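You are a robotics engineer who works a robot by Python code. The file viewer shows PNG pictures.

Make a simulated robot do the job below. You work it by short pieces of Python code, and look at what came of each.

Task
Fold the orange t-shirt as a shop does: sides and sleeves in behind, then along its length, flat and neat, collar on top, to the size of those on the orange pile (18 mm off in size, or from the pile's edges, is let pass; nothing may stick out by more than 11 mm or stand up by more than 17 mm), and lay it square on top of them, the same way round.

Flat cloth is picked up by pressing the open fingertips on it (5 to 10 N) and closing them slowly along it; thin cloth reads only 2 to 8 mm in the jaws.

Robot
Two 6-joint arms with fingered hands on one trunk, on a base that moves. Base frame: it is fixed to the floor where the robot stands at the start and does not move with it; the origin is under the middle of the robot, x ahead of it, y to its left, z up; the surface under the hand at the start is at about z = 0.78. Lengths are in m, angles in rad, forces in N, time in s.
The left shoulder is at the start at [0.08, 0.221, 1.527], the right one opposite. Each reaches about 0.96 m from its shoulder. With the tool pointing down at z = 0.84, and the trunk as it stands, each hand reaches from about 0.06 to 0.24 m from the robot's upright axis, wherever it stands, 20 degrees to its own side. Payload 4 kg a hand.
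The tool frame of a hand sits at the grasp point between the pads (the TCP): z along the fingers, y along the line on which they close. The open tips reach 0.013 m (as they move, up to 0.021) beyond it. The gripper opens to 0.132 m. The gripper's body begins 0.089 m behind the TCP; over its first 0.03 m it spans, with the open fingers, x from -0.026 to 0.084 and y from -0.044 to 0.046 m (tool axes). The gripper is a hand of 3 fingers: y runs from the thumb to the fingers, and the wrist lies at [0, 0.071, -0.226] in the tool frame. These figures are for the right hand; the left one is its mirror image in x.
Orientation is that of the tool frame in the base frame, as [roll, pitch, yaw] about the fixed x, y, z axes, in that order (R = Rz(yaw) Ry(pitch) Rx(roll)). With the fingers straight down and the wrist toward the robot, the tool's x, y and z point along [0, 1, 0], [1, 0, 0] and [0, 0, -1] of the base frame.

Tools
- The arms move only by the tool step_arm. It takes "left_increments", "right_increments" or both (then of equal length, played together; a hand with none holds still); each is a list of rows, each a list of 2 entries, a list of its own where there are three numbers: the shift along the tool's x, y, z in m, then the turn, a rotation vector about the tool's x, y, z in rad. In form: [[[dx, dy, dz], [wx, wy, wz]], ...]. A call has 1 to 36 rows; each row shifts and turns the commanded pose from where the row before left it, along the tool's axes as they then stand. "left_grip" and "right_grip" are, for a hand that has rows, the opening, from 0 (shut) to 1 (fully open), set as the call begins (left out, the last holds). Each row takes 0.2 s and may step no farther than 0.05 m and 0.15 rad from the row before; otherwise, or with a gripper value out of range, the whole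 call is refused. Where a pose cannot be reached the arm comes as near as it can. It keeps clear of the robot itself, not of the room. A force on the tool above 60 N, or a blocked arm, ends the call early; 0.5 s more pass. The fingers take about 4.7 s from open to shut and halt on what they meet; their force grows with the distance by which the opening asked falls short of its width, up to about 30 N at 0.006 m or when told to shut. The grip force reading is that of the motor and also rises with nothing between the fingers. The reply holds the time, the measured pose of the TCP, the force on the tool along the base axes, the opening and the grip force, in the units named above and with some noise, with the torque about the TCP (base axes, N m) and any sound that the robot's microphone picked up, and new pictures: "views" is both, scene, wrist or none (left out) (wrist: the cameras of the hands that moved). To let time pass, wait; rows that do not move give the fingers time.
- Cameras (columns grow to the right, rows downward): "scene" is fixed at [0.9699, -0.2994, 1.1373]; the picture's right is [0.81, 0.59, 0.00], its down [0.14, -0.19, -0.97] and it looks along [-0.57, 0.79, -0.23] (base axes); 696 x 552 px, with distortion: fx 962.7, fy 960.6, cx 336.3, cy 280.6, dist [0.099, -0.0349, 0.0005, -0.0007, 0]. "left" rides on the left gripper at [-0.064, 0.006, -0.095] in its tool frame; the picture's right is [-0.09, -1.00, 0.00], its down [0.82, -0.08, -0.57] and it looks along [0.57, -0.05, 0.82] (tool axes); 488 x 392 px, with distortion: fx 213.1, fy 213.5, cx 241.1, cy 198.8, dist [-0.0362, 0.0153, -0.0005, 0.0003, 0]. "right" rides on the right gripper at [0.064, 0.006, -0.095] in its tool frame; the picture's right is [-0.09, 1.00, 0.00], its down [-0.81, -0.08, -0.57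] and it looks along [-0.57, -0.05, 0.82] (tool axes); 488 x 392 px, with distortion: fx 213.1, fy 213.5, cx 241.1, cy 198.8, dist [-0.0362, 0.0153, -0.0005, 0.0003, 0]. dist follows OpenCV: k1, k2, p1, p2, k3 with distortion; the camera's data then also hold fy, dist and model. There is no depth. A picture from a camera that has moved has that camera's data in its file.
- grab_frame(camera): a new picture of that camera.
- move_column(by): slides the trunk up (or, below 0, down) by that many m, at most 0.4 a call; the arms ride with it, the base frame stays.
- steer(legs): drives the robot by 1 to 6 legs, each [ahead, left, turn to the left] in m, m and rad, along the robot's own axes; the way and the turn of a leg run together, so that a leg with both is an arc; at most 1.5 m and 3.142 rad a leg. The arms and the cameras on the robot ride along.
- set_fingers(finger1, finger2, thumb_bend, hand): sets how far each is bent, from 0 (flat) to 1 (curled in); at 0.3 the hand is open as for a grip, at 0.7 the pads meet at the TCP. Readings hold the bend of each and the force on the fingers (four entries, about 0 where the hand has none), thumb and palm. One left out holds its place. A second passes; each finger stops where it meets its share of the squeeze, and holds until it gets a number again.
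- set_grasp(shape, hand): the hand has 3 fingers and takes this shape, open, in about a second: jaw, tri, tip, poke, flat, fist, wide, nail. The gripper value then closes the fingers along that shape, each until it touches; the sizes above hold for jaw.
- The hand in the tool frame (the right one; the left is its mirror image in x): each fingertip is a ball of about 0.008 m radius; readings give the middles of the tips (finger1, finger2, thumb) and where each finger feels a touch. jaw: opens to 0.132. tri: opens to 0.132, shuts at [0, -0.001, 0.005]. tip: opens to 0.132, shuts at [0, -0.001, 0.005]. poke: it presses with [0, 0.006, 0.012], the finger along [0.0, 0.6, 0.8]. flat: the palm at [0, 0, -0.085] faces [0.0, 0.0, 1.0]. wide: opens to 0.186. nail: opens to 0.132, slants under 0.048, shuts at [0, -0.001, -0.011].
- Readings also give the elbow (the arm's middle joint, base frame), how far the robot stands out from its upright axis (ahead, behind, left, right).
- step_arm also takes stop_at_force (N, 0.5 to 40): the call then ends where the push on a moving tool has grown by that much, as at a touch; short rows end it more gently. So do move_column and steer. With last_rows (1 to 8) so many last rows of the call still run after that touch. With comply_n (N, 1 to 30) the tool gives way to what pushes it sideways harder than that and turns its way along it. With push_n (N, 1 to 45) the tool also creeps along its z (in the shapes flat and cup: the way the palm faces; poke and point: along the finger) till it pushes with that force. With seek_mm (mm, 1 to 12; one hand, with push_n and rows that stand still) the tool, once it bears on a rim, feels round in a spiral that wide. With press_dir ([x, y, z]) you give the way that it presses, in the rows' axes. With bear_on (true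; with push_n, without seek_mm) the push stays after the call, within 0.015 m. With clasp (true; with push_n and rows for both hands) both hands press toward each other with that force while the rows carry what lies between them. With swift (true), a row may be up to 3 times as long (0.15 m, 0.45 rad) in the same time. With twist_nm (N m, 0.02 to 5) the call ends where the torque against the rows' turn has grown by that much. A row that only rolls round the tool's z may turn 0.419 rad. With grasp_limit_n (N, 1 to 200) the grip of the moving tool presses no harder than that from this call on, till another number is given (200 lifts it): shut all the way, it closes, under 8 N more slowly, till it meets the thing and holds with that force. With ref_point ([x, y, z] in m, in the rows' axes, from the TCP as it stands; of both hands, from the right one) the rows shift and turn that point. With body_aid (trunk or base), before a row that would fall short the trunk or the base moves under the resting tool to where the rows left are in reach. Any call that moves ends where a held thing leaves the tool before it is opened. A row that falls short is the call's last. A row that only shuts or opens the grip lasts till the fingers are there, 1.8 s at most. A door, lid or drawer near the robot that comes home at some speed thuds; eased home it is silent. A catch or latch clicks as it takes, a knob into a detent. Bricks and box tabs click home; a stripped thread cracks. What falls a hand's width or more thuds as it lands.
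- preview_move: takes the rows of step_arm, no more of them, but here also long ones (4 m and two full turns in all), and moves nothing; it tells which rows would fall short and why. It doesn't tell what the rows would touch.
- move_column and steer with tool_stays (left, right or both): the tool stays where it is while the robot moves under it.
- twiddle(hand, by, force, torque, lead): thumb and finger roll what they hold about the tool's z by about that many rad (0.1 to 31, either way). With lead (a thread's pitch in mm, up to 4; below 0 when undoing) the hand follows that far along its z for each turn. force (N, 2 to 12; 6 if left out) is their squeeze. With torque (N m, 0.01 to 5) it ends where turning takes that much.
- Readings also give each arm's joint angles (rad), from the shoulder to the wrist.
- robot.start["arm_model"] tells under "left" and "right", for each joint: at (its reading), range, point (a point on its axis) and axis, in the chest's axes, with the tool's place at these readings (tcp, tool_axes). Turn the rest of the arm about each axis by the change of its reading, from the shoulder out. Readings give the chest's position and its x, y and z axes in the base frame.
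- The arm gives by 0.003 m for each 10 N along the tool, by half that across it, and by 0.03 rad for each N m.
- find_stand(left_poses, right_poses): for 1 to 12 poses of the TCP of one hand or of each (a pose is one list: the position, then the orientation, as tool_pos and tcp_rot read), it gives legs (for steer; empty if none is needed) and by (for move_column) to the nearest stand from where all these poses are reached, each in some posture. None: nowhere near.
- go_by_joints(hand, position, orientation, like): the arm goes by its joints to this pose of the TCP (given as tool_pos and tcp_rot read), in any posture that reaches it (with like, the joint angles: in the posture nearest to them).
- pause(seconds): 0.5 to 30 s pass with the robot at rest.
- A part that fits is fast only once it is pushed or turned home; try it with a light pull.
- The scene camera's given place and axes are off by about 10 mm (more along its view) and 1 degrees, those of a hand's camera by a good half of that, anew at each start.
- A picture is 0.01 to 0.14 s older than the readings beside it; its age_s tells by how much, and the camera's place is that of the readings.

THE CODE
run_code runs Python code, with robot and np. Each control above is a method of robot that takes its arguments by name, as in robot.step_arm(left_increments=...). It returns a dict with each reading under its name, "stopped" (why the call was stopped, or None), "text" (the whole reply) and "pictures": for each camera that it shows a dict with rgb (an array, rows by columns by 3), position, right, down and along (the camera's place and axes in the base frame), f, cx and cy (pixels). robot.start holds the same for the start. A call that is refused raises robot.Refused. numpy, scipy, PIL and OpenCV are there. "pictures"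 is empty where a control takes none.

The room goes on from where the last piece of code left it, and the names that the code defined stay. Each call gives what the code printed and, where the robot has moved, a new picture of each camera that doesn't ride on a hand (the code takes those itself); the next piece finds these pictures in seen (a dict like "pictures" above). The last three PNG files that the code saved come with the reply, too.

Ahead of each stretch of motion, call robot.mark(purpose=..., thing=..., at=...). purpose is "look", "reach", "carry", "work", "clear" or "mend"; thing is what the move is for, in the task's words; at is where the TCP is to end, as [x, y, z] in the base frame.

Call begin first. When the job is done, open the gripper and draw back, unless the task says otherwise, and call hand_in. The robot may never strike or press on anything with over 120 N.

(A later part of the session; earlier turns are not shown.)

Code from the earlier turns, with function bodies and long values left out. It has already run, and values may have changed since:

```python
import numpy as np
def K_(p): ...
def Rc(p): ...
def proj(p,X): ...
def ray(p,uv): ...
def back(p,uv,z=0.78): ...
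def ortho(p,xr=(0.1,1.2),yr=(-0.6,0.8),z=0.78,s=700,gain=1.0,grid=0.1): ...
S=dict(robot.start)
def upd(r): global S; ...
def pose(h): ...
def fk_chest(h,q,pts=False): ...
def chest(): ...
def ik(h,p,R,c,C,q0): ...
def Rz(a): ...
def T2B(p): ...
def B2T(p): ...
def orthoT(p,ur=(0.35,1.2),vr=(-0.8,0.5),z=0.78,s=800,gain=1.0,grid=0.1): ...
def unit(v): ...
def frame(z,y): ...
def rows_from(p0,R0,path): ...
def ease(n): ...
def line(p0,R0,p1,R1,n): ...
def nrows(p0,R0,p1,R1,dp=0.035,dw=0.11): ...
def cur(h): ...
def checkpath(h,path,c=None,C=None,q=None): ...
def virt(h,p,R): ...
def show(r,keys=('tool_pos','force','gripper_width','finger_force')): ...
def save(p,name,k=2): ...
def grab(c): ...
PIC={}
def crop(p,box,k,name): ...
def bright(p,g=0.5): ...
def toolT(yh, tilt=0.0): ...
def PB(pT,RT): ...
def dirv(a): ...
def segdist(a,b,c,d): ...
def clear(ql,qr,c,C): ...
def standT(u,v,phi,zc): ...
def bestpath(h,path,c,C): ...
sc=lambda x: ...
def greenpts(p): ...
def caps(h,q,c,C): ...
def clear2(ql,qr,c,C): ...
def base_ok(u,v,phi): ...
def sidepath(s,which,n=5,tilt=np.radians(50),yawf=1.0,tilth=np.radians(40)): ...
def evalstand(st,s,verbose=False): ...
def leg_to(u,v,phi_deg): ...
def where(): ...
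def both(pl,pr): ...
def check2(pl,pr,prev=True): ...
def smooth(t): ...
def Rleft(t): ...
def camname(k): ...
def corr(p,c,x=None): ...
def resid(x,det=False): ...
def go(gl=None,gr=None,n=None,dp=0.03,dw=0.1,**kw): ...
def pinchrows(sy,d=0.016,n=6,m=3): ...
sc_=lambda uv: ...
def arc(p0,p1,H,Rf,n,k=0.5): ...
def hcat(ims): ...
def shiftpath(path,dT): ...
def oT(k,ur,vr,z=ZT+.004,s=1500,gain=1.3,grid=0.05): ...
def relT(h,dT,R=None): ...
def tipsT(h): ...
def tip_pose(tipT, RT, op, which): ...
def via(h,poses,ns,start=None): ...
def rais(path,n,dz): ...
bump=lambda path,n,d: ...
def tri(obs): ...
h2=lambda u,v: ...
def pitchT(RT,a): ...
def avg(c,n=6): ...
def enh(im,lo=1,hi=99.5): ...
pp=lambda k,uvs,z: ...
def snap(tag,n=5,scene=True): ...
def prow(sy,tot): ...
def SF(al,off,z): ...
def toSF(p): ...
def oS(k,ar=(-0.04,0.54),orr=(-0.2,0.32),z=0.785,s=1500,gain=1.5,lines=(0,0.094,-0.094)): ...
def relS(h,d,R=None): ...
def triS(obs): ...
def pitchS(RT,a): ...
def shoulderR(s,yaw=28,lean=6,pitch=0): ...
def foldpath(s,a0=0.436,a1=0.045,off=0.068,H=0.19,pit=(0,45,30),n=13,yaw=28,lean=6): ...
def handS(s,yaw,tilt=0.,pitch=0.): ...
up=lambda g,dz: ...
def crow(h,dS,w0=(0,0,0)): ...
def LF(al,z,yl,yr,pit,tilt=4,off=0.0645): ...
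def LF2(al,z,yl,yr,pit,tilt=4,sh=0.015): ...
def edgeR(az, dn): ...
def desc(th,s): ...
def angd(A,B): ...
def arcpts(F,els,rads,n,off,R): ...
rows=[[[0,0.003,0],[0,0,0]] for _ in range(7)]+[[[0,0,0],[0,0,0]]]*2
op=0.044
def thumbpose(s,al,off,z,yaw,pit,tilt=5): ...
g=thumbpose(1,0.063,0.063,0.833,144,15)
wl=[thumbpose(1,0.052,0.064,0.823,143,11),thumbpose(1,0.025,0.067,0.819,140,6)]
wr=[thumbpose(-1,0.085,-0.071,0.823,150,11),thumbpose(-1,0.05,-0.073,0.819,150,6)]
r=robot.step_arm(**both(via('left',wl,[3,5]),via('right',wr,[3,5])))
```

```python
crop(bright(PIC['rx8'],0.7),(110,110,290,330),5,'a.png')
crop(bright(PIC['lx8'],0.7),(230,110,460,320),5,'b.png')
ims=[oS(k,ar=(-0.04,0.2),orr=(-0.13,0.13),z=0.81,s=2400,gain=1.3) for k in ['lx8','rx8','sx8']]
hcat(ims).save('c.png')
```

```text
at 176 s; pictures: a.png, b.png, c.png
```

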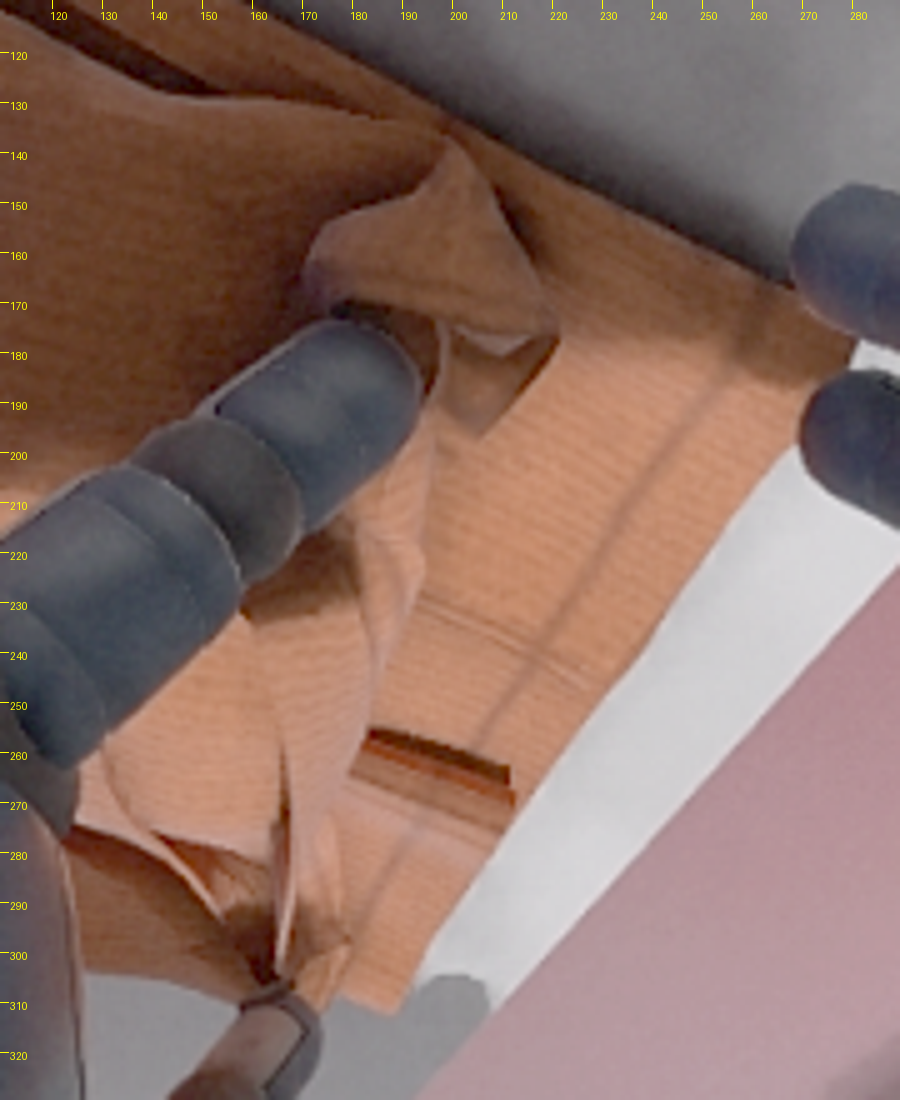

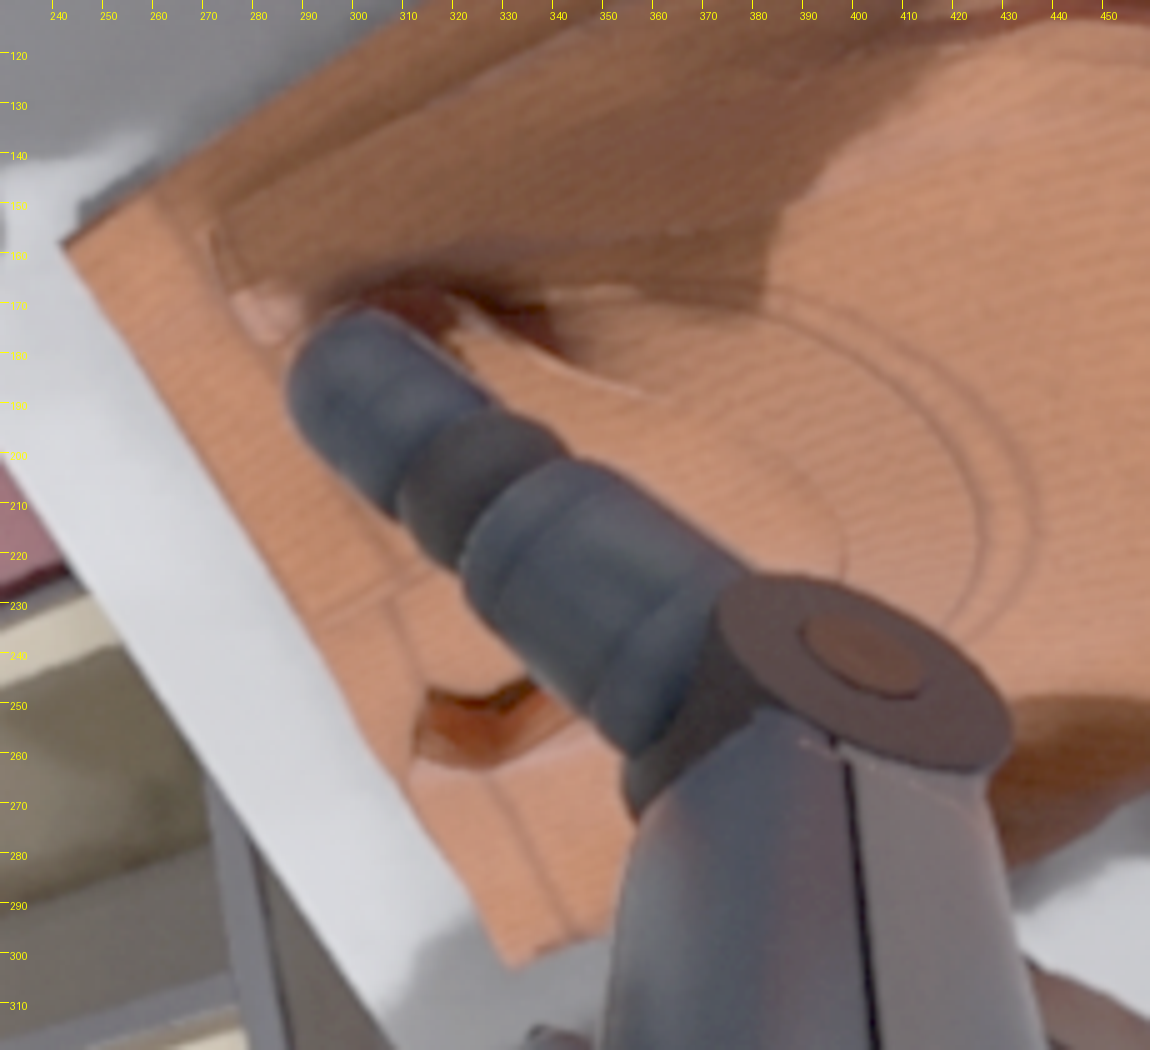

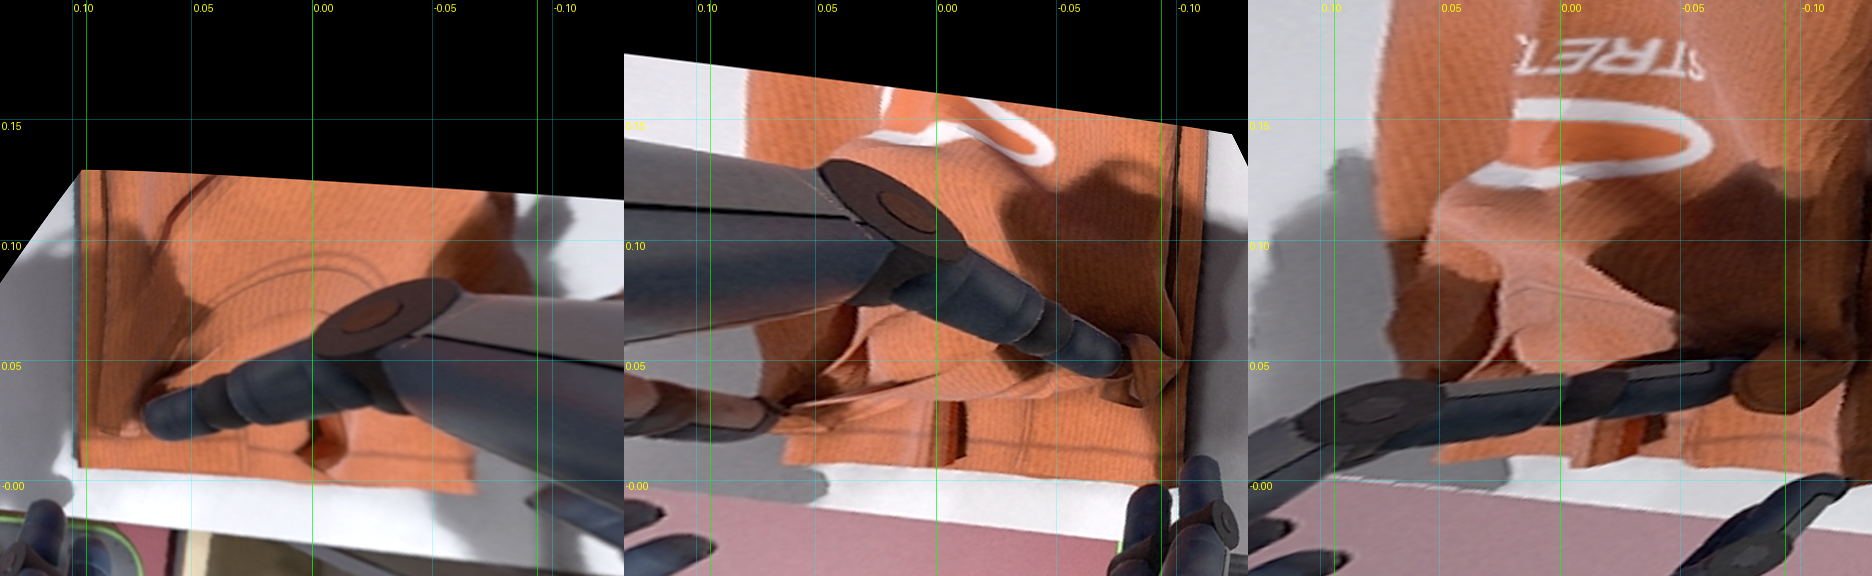

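```python
wl=[thumbpose(1,0.02,0.061,0.812,140,4),thumbpose(1,0.002,0.058,0.809,139,2),thumbpose(1,-0.016,0.057,0.809,138,0)]
wr=[thumbpose(-1,0.042,-0.08,0.813,150,4),thumbpose(-1,0.018,-0.086,0.810,150,2),thumbpose(-1,-0.012,-0.087,0.809,150,0)]
robot.mark(purpose="work", thing="orange t-shirt: stroke the collar end flat", at=[float(x) for x in wr[-1][0]])
r=robot.step_arm(**both(via('left',wl,[3,3,3]),via('right',wr,[3,3,3]))); upd(r); show(r)
snap('x9')
crop(bright(PIC['sx9'],0.7),(100,360,520,552),4,'c.png')
```

```text
t 178.5 stopped None
  left T [0.432, 0.1774, 0.8163] {'force': [1.0, -0.3, -0.6], 'gripper_width': 0.0441, 'finger_force': 0.0}
  right T [0.4513, -0.001, 0.8161] {'force': [0.9, 1.1, -0.7], 'gripper_width': 0.0438, 'finger_force': 0.0}
at 178 s; pictures: scene, a.png, b.png, c.png
```

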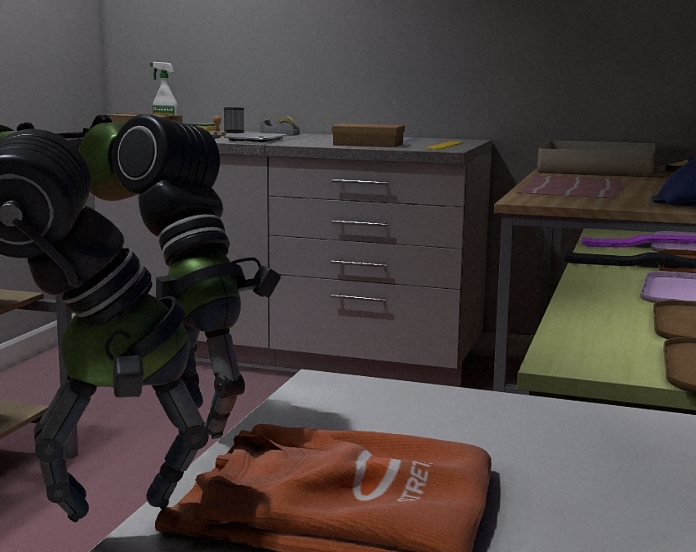

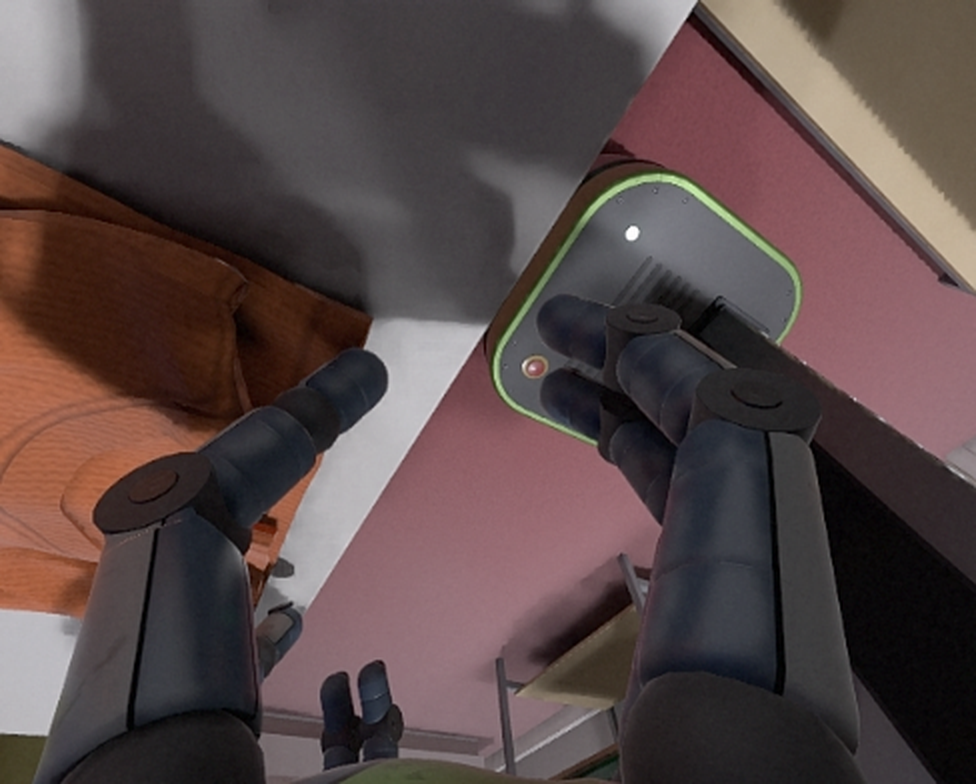

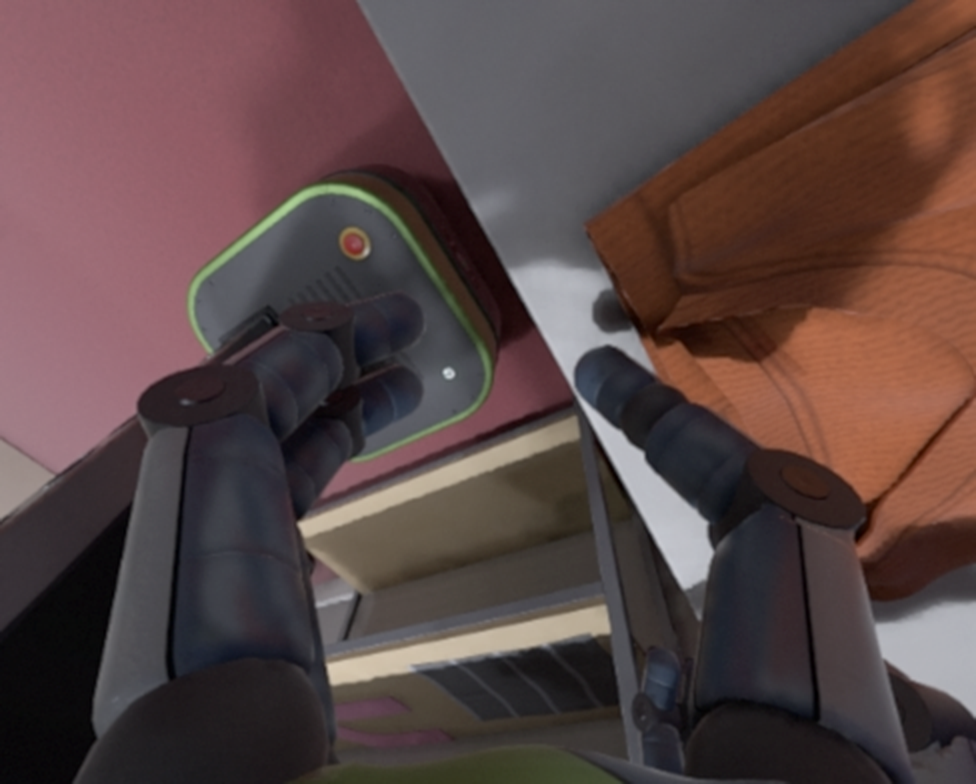

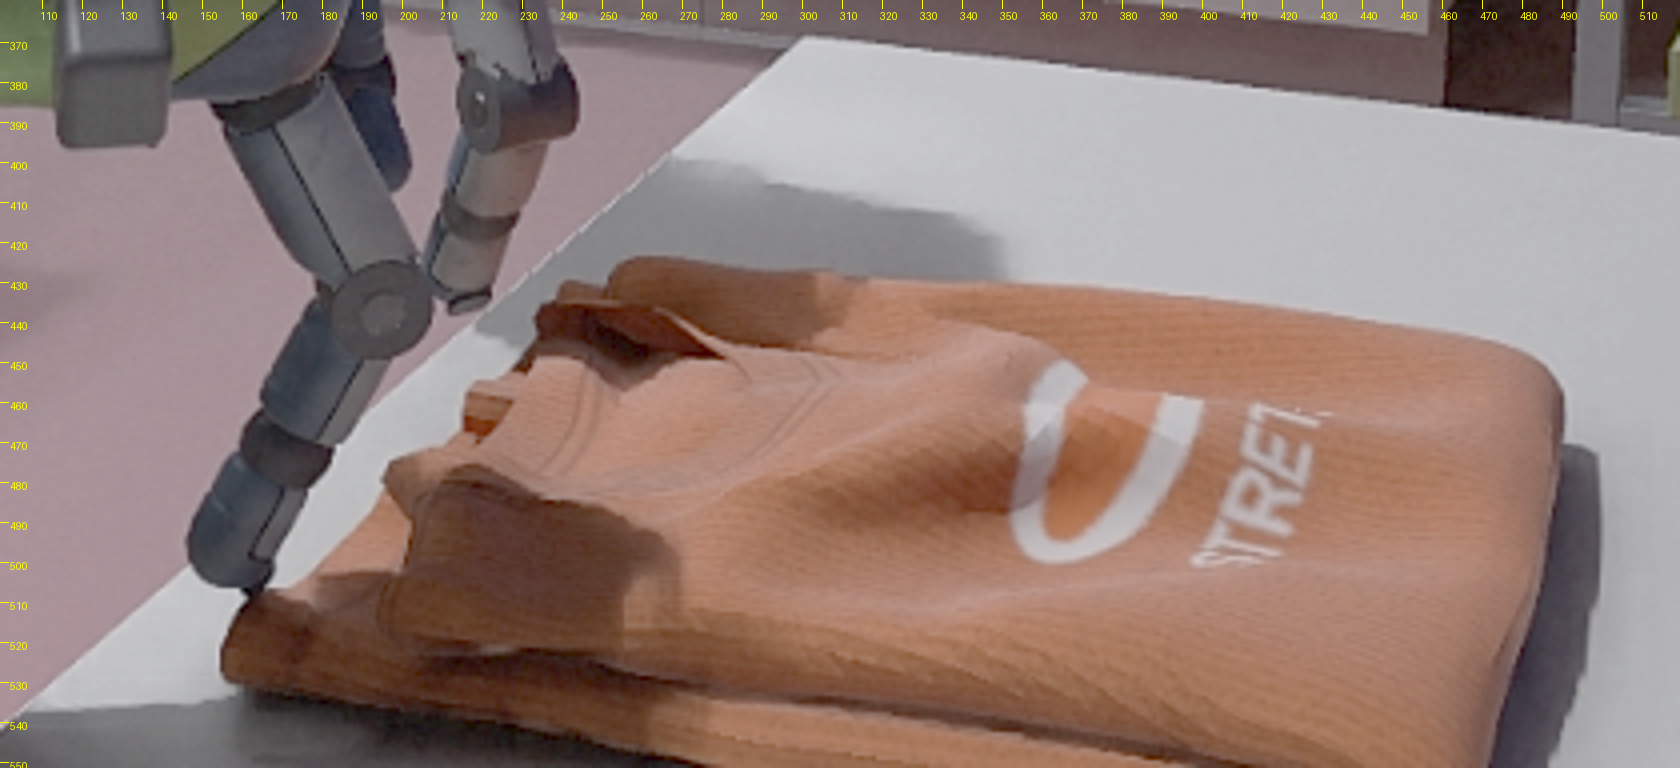

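```python
RL2=handS(1,144,5,10); RR2=handS(-1,148,5,10)
wl=[PB(SF(-0.03,0.082,0.85),handS(1,140,5,3)),PB(SF(0.06,0.095,0.895),RL2)]
wr=[PB(SF(-0.03,-0.10,0.85),handS(-1,150,5,3)),PB(SF(0.06,-0.10,0.895),RR2)]
robot.mark(purpose="reach", thing="orange t-shirt: smooth the packet", at=[float(x) for x in wr[-1][0]])
r=robot.step_arm(**both(via('left',wl,[2,4]),via('right',wr,[2,4]))); upd(r); show(r)
snap('y0')
ims=[oS(k,ar=(-0.04,0.27),orr=(-0.135,0.135),z=0.805,s=2300,gain=1.3) for k in ['ly0','ry0','sy0']]
hcat(ims).save('c.png')
```

```text
t 180.7 stopped None
  left T [0.5277, 0.2053, 0.8948] {'force': [0.5, -0.7, -0.7], 'gripper_width': 0.0441, 'finger_force': 0.0}
  right T [0.5487, 0.0118, 0.8947] {'force': [-0.2, -0.2, -0.7], 'gripper_width': 0.0438, 'finger_force': 0.1}
at 181 s; pictures: scene, a.png, b.png, c.png
```

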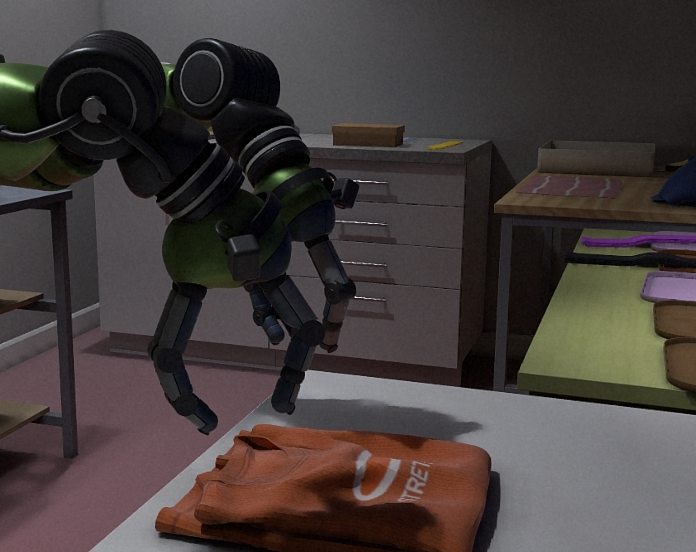

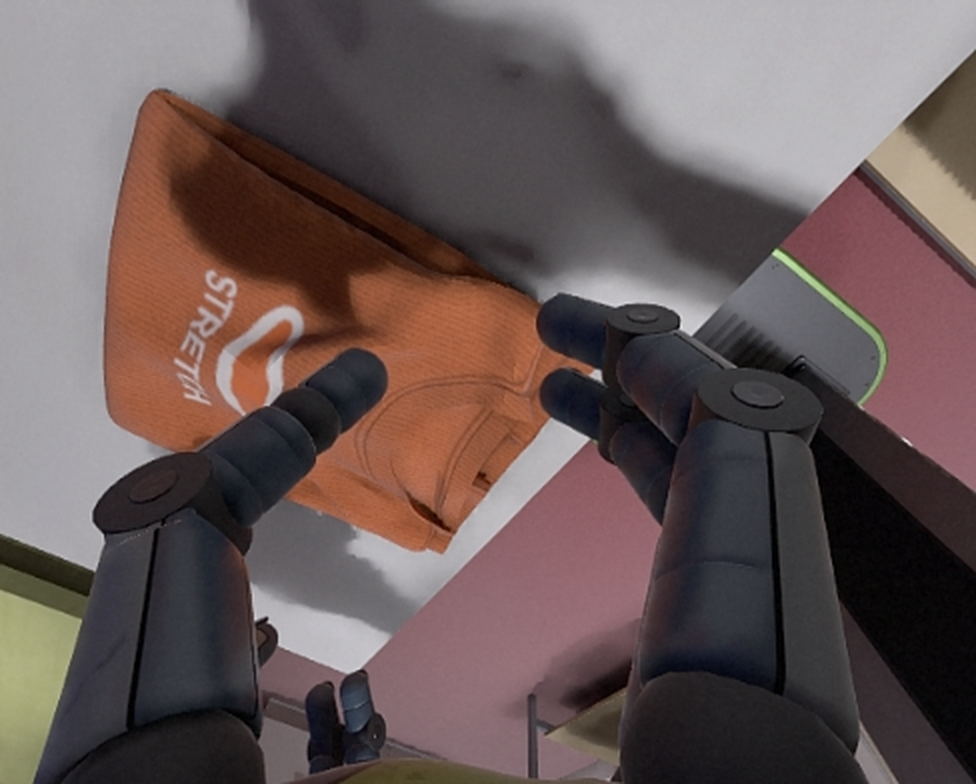

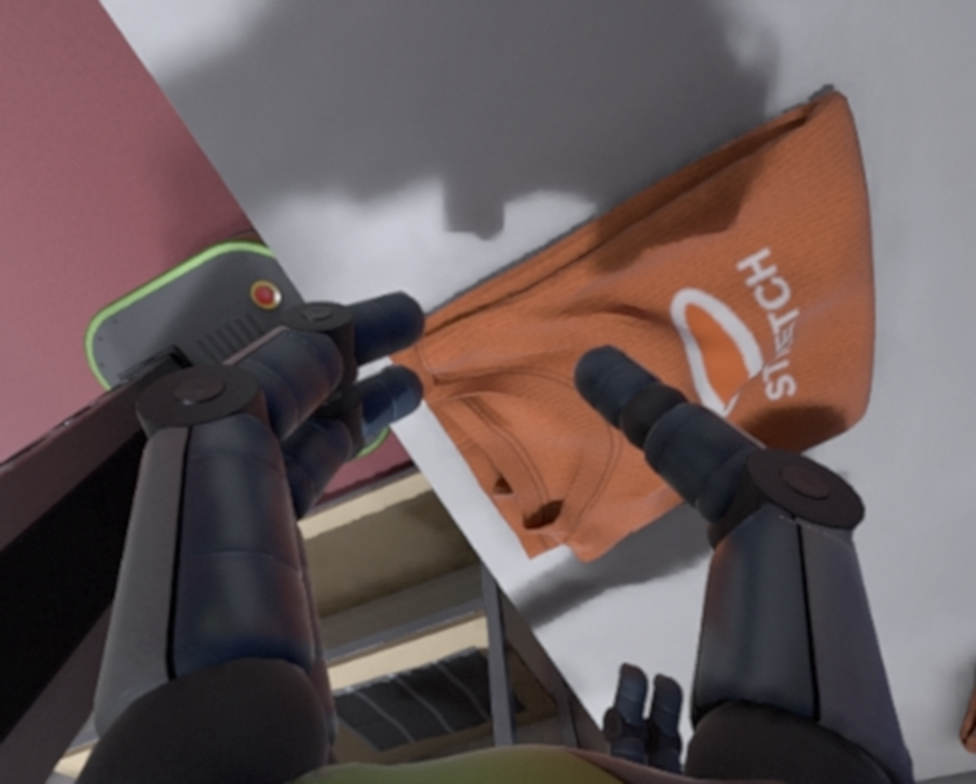

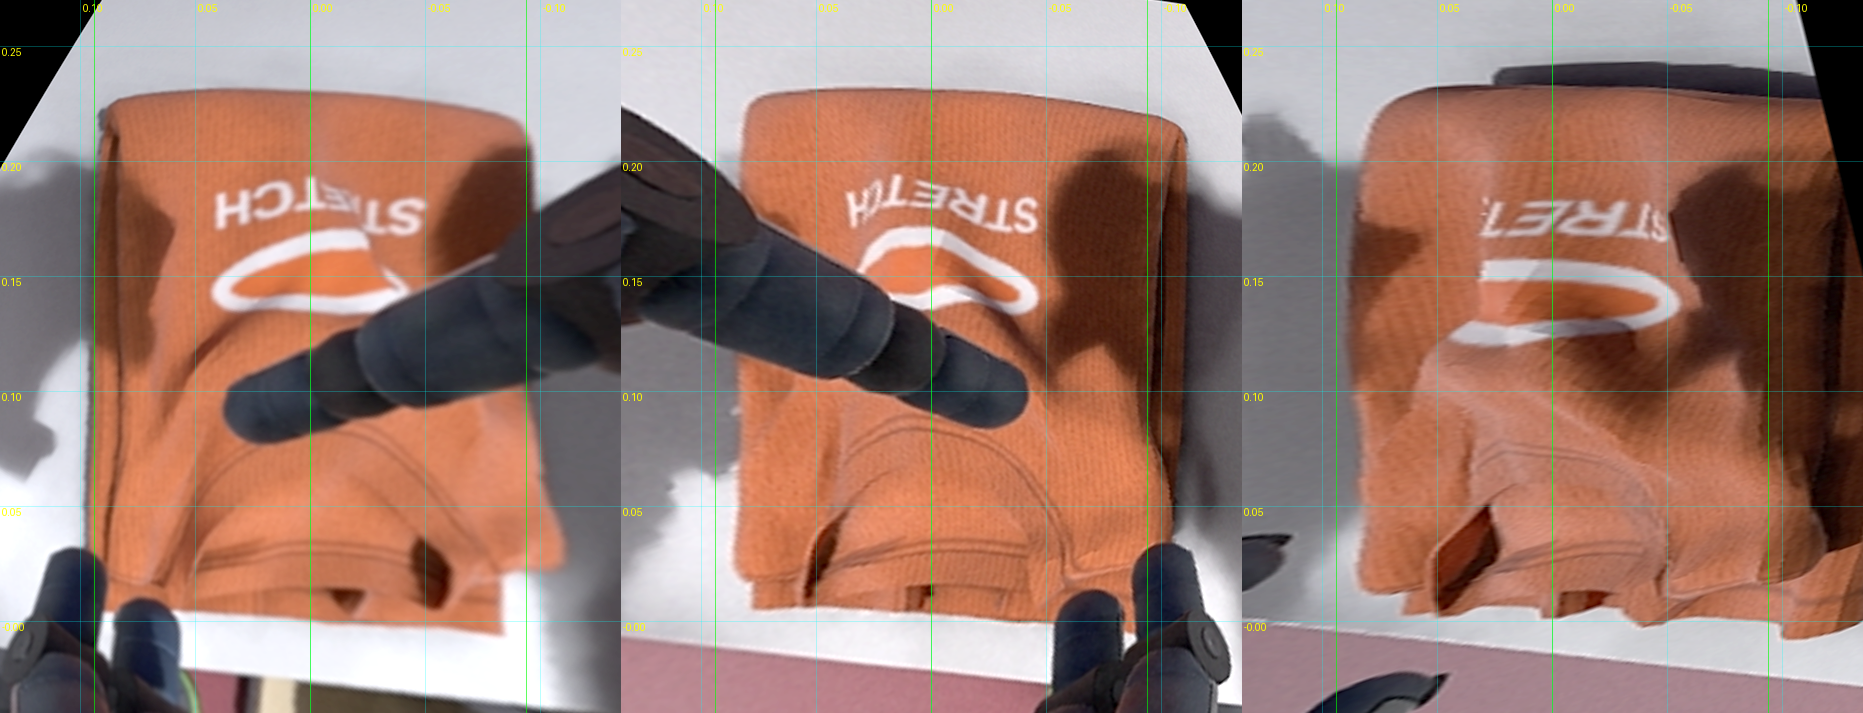

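```python
crop(bright(PIC['ry0'],0.8),(40,30,300,290),5,'a.png')
crop(bright(PIC['ly0'],0.8),(190,30,450,290),5,'b.png')
crop(bright(PIC['sy0'],0.7),(140,400,510,552),5,'c.png')
```

```text
at 181 s; pictures: a.png, b.png, c.png
```

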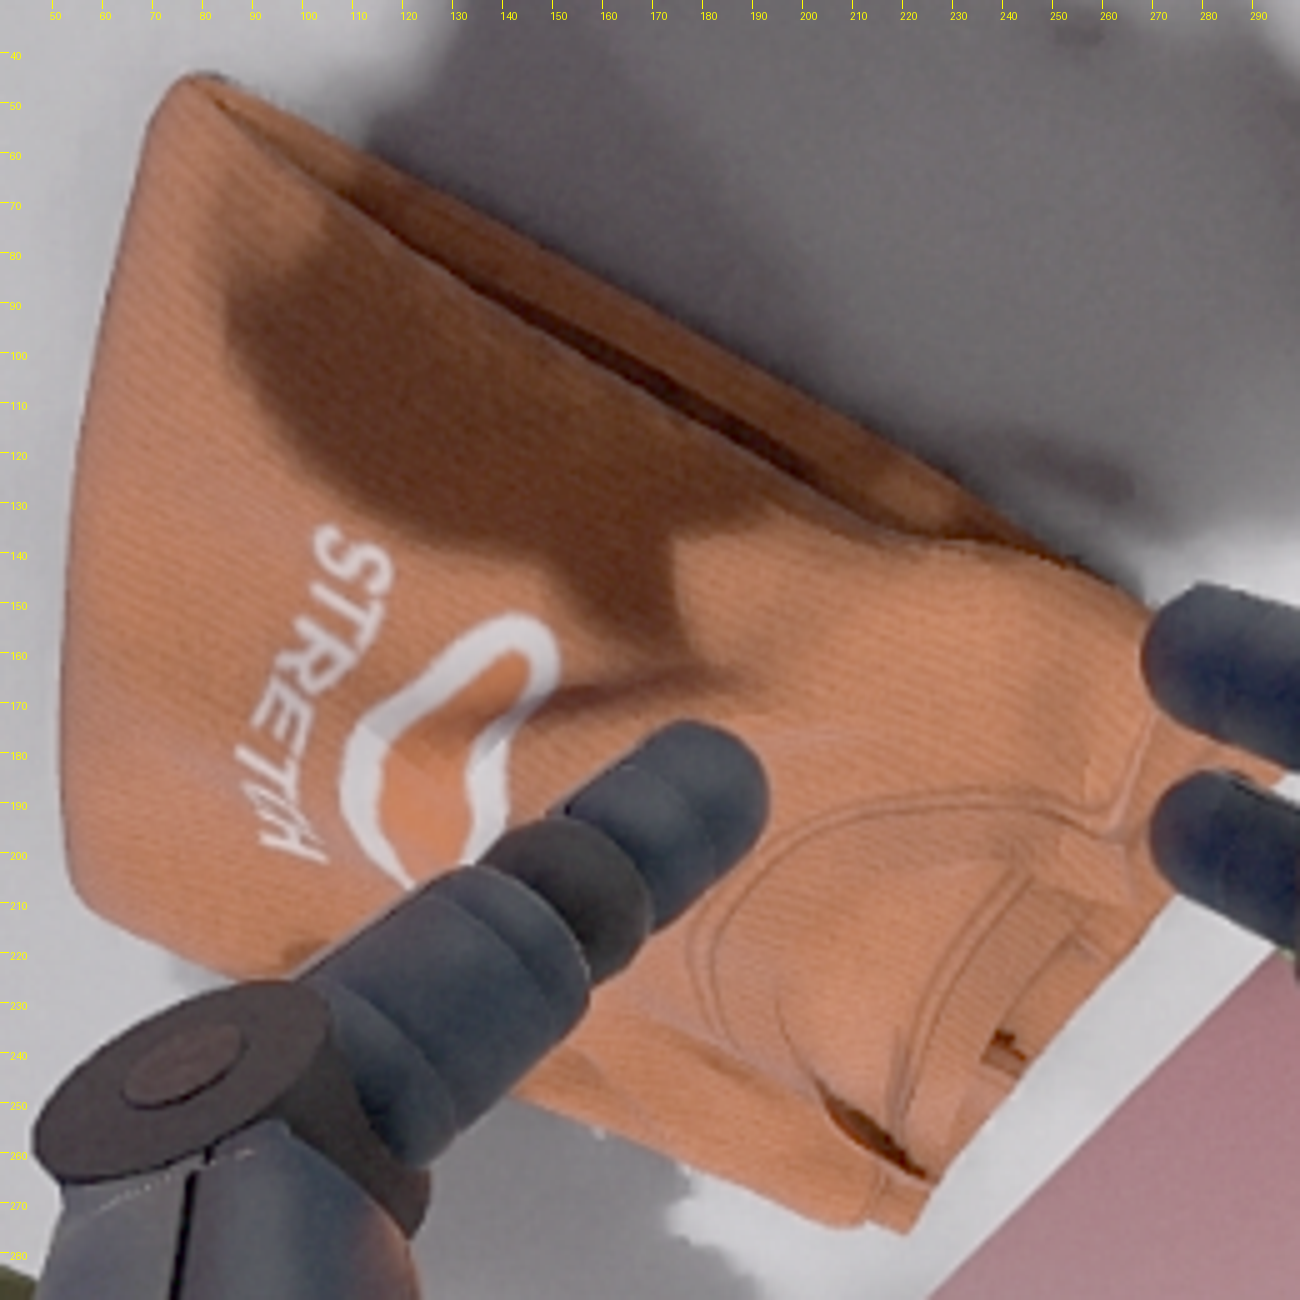

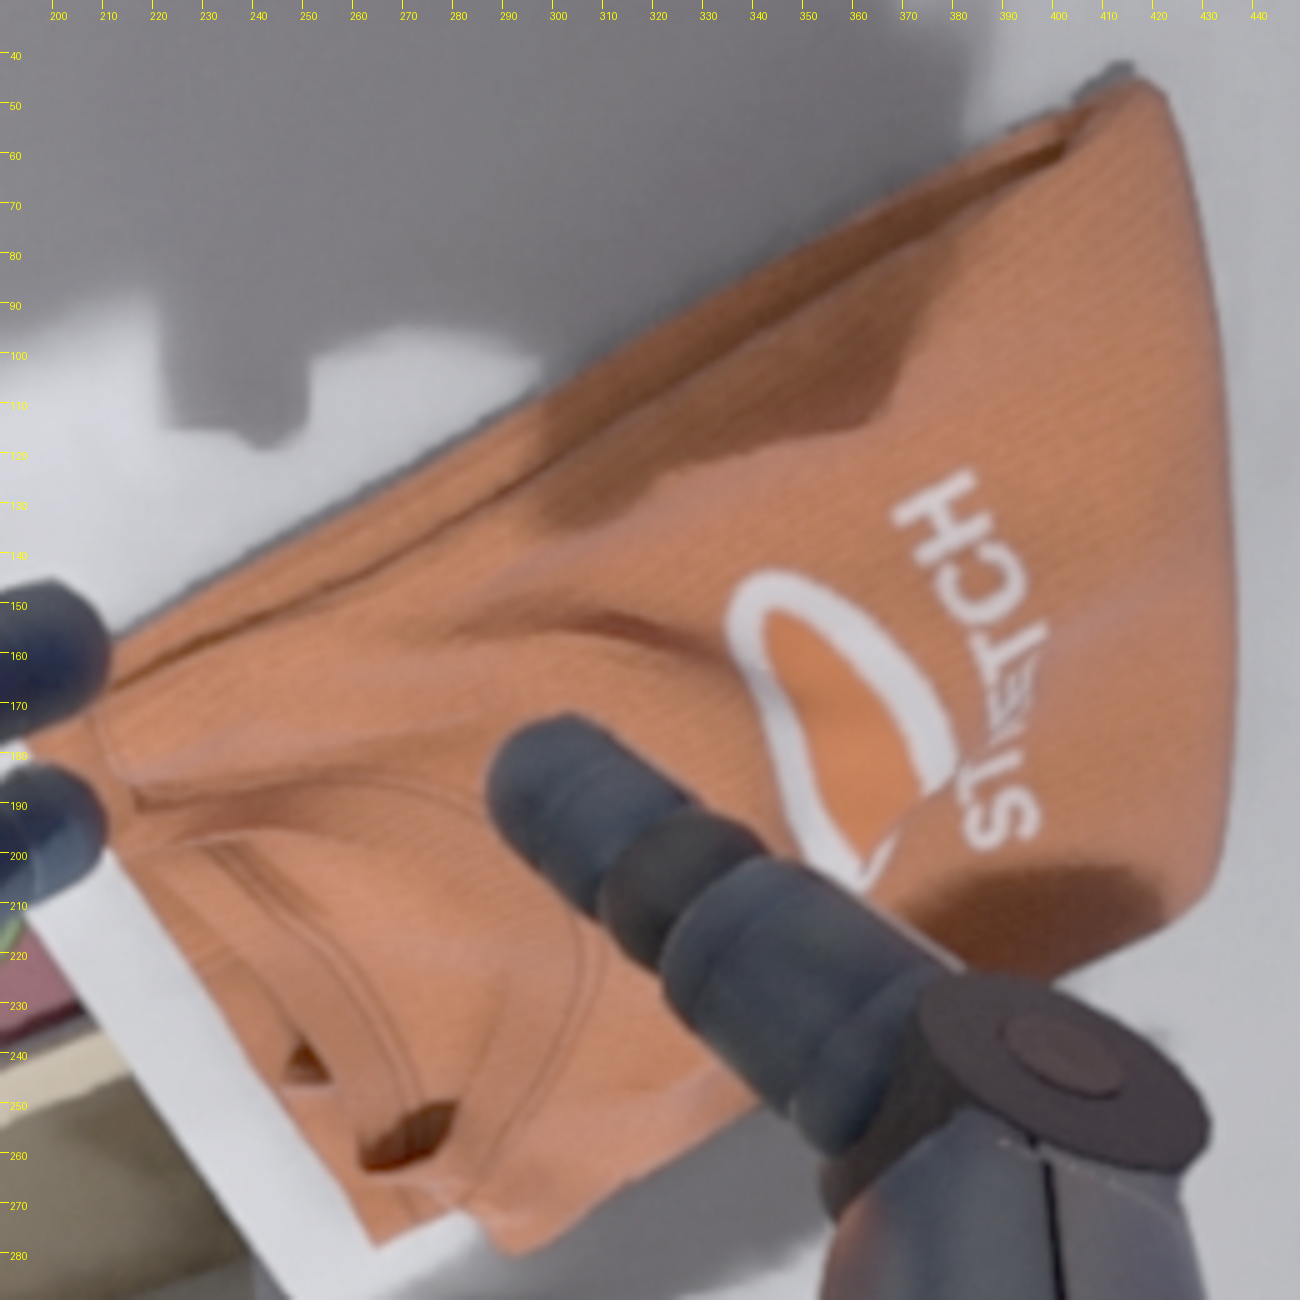

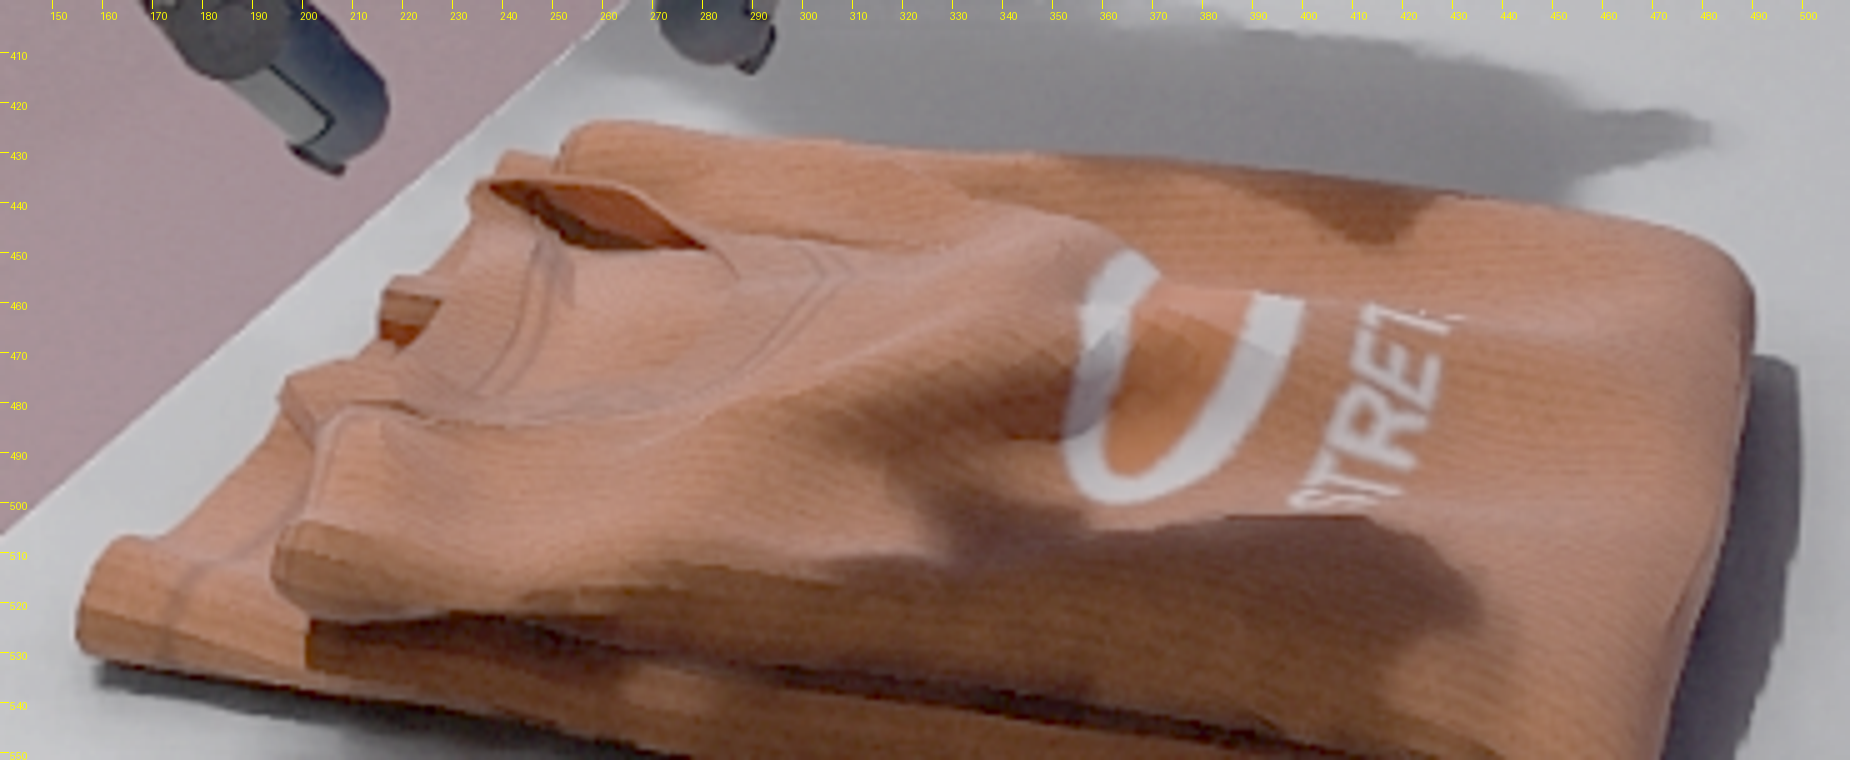

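```python
pts={
'H bottom outer':[('ry0',(91.5,198.5)),('ly0',(384,124.5))],
'H top outer':[('ry0',(104.5,201.5)),('ly0',(368,132))],
'T2 bottom':[('ry0',(87,179.5)),('ly0',(398.5,155.5))],
'S center':[('ry0',(110,141.5)),('ly0',(390,193))],
'logo top mid':[('ry0',(137.5,190)),('ly0',(347.5,186)),],
'logo top mid s':[('ry0',(137.5,190)),('sy0',(364,453))],
'logo bottom mid':[('ry0',(111.5,186)),('ly0',(375,177))],
'logo right end':[('ry0',(146,154)),('sy0',(361,499.5))],
'collar stitch bottom':[('ry0',(177.5,221)),('ly0',(310,221)),('sy0',(305,459))],
'left stitch corner':[('ry0',(215.5,268)),('ly0',(217,191.5))],
'right stitch corner':[('ry0',(261,196.5)),('ly0',(281,272)),('sy0',(207,482))],
'left neck pt':[('ry0',(226,266)),('ly0',(212.5,200.5)),('sy0',(237,436))],
'right neck pt':[('ry0',(266,211)),('ly0',(261.5,263)),('sy0',(197,475))],
'hem R corner':[('ly0',(265,279)),('sy0',(157,528))],
'hem L corner':[('ry0',(221,276.5)),('sy0',(240,431))],
'right shoulder corner':[('ly0',(294,280.5)),('sy0',(196,507))],
'left shoulder corner':[('ry0',(209,274.5)),('sy0',(254,425))],
}
for k,v in pts.items():
    print(k, triS(v))
```

```text
H bottom outer ([0.1868, 0.0386], 0.804, [0.0002, 0.0002])
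H top outer ([0.1732, 0.0379], 0.8007, [0.0005, 0.0005])
T2 bottom ([0.1877, 0.0064], 0.8142, [0.0003, 0.0003])
S center ([0.1764, -0.0411], 0.805, [0.0002, 0.0002])
logo top mid ([0.137, -0.0033], 0.8081, [0.0015, 0.0015])
logo top mid s ([0.1323, -0.0183], 0.828, [0.0006, 0.0006])
logo bottom mid ([0.1606, -0.0016], 0.8174, [0.0005, 0.0005])
logo right end ([0.1385, -0.0465], 0.8032, [0.003, 0.003])
collar stitch bottom ([0.0838, -0.0077], 0.8219, [0.0077, 0.0027, 0.0078])
left stitch corner ([0.0168, 0.065], 0.8061, [0.0015, 0.0015])
right stitch corner ([0.0207, -0.0683], 0.8166, [0.0041, 0.0025, 0.0048])
left neck pt ([0.004, 0.0569], 0.8022, [0.0027, 0.0002, 0.0025])
right neck pt ([0.0049, -0.0493], 0.8096, [0.0023, 0.0016, 0.0037])
hem R corner ([-0.0123, -0.1027], 0.7885, [0.0003, 0.0003])
hem L corner ([-0.0021, 0.0886], 0.7943, [0.0034, 0.0034])
right shoulder corner ([0.0243, -0.1068], 0.8097, [0.0037, 0.0037])
left shoulder corner ([0.0168, 0.0769], 0.8073, [0.005, 0.005])
at 181 s; pictures: none, as the robot has not moved
```

```python
print(S['chest position'],S['chest axes'],S['robot x, y, heading'],S['trunk travel left (down, up)'],S['stands out'])
print(standT(0.008,0.075,0,1.422))
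print(np.round(edgeR(5,20),2)); print(np.round(handS(-1,90,0,0),2)); print(np.round(handS(1,90,0,0),2))
c,C=standT(0.008,0.075,0,1.422)
for h,az,v in (('left',5,0.175),('right',48,0.035)):
    path=[PB(np.array([0.37,v,0.79]),edgeR(az,20)),PB(np.array([0.428,v,0.795]),edgeR(az,20))]
    print(h,bestpath(h,path,c,C))
    print(h,checkpath(h,path,c,C))
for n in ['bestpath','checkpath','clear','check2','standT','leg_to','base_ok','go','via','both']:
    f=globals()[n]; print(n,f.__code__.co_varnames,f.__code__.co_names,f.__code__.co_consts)
am=robot.start['arm_model']['left']
print([ (j['range']) for j in am['joints']] if 'joints' in am else am.keys())
```

```text
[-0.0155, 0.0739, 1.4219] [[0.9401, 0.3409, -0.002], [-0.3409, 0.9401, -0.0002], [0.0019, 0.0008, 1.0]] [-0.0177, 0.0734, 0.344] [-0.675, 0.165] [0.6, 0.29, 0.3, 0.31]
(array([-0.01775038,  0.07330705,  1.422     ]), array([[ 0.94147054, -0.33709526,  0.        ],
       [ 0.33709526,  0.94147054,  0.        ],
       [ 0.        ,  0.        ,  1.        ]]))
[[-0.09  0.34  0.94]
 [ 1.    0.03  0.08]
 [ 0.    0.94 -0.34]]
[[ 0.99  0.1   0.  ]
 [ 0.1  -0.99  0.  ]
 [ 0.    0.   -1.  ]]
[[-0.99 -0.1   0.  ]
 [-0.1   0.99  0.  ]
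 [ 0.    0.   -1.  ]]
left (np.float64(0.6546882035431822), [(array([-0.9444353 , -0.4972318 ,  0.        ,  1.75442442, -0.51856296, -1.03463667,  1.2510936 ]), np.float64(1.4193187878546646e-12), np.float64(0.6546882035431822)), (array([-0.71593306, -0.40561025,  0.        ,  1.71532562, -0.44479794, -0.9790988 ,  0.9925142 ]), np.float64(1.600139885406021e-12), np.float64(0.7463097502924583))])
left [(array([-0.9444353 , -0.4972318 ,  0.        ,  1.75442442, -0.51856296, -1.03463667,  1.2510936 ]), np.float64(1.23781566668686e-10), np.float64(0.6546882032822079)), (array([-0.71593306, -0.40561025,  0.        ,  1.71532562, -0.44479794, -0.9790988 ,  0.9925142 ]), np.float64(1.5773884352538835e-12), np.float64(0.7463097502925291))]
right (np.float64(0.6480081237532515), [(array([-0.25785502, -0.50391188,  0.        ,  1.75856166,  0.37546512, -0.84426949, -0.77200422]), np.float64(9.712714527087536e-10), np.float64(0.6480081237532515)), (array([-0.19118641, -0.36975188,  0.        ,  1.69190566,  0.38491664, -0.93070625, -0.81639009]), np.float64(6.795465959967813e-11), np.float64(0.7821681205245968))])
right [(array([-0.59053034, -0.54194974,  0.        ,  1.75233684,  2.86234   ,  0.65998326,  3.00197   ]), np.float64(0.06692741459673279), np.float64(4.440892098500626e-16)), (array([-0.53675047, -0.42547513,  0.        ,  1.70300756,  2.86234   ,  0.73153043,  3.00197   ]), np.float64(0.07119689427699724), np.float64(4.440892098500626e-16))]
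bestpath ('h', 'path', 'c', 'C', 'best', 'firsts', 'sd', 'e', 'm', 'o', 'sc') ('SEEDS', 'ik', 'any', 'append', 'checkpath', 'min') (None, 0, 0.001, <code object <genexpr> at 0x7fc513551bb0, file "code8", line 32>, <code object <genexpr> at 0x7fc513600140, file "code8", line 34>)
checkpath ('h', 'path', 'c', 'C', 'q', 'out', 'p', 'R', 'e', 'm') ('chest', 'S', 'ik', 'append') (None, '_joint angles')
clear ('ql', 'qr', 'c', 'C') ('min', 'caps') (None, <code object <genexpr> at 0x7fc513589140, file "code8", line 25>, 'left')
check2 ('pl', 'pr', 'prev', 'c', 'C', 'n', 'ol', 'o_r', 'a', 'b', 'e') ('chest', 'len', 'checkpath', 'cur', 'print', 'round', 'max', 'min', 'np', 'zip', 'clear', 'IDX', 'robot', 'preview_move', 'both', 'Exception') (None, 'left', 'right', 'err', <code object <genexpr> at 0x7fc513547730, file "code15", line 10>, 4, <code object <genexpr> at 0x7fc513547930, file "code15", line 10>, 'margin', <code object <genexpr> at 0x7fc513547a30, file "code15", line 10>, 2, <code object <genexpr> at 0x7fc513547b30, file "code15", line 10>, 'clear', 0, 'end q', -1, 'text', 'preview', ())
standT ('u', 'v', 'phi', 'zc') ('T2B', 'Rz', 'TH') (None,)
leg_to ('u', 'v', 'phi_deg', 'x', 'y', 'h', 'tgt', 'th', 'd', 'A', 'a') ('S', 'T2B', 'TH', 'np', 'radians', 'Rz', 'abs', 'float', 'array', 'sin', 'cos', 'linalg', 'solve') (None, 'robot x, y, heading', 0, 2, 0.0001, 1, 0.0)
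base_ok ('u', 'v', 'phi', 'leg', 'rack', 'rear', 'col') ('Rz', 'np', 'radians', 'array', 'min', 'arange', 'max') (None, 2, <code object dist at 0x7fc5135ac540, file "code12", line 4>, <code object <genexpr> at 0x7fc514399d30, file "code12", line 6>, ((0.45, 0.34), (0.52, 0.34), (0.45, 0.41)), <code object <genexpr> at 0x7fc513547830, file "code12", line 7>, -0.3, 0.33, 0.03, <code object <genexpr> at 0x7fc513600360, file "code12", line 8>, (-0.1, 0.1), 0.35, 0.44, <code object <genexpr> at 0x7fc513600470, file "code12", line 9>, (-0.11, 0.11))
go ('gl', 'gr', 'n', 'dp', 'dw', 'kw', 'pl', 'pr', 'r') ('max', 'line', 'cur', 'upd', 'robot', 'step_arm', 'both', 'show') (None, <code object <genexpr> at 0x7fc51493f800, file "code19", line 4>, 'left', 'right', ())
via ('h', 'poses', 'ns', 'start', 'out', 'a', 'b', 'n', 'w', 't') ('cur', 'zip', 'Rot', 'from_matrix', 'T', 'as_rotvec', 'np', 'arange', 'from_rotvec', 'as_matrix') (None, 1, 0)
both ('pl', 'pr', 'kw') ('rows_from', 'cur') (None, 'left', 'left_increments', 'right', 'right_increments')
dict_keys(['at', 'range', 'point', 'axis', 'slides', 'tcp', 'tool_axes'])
at 181 s; pictures: none, as the robot has not moved
```

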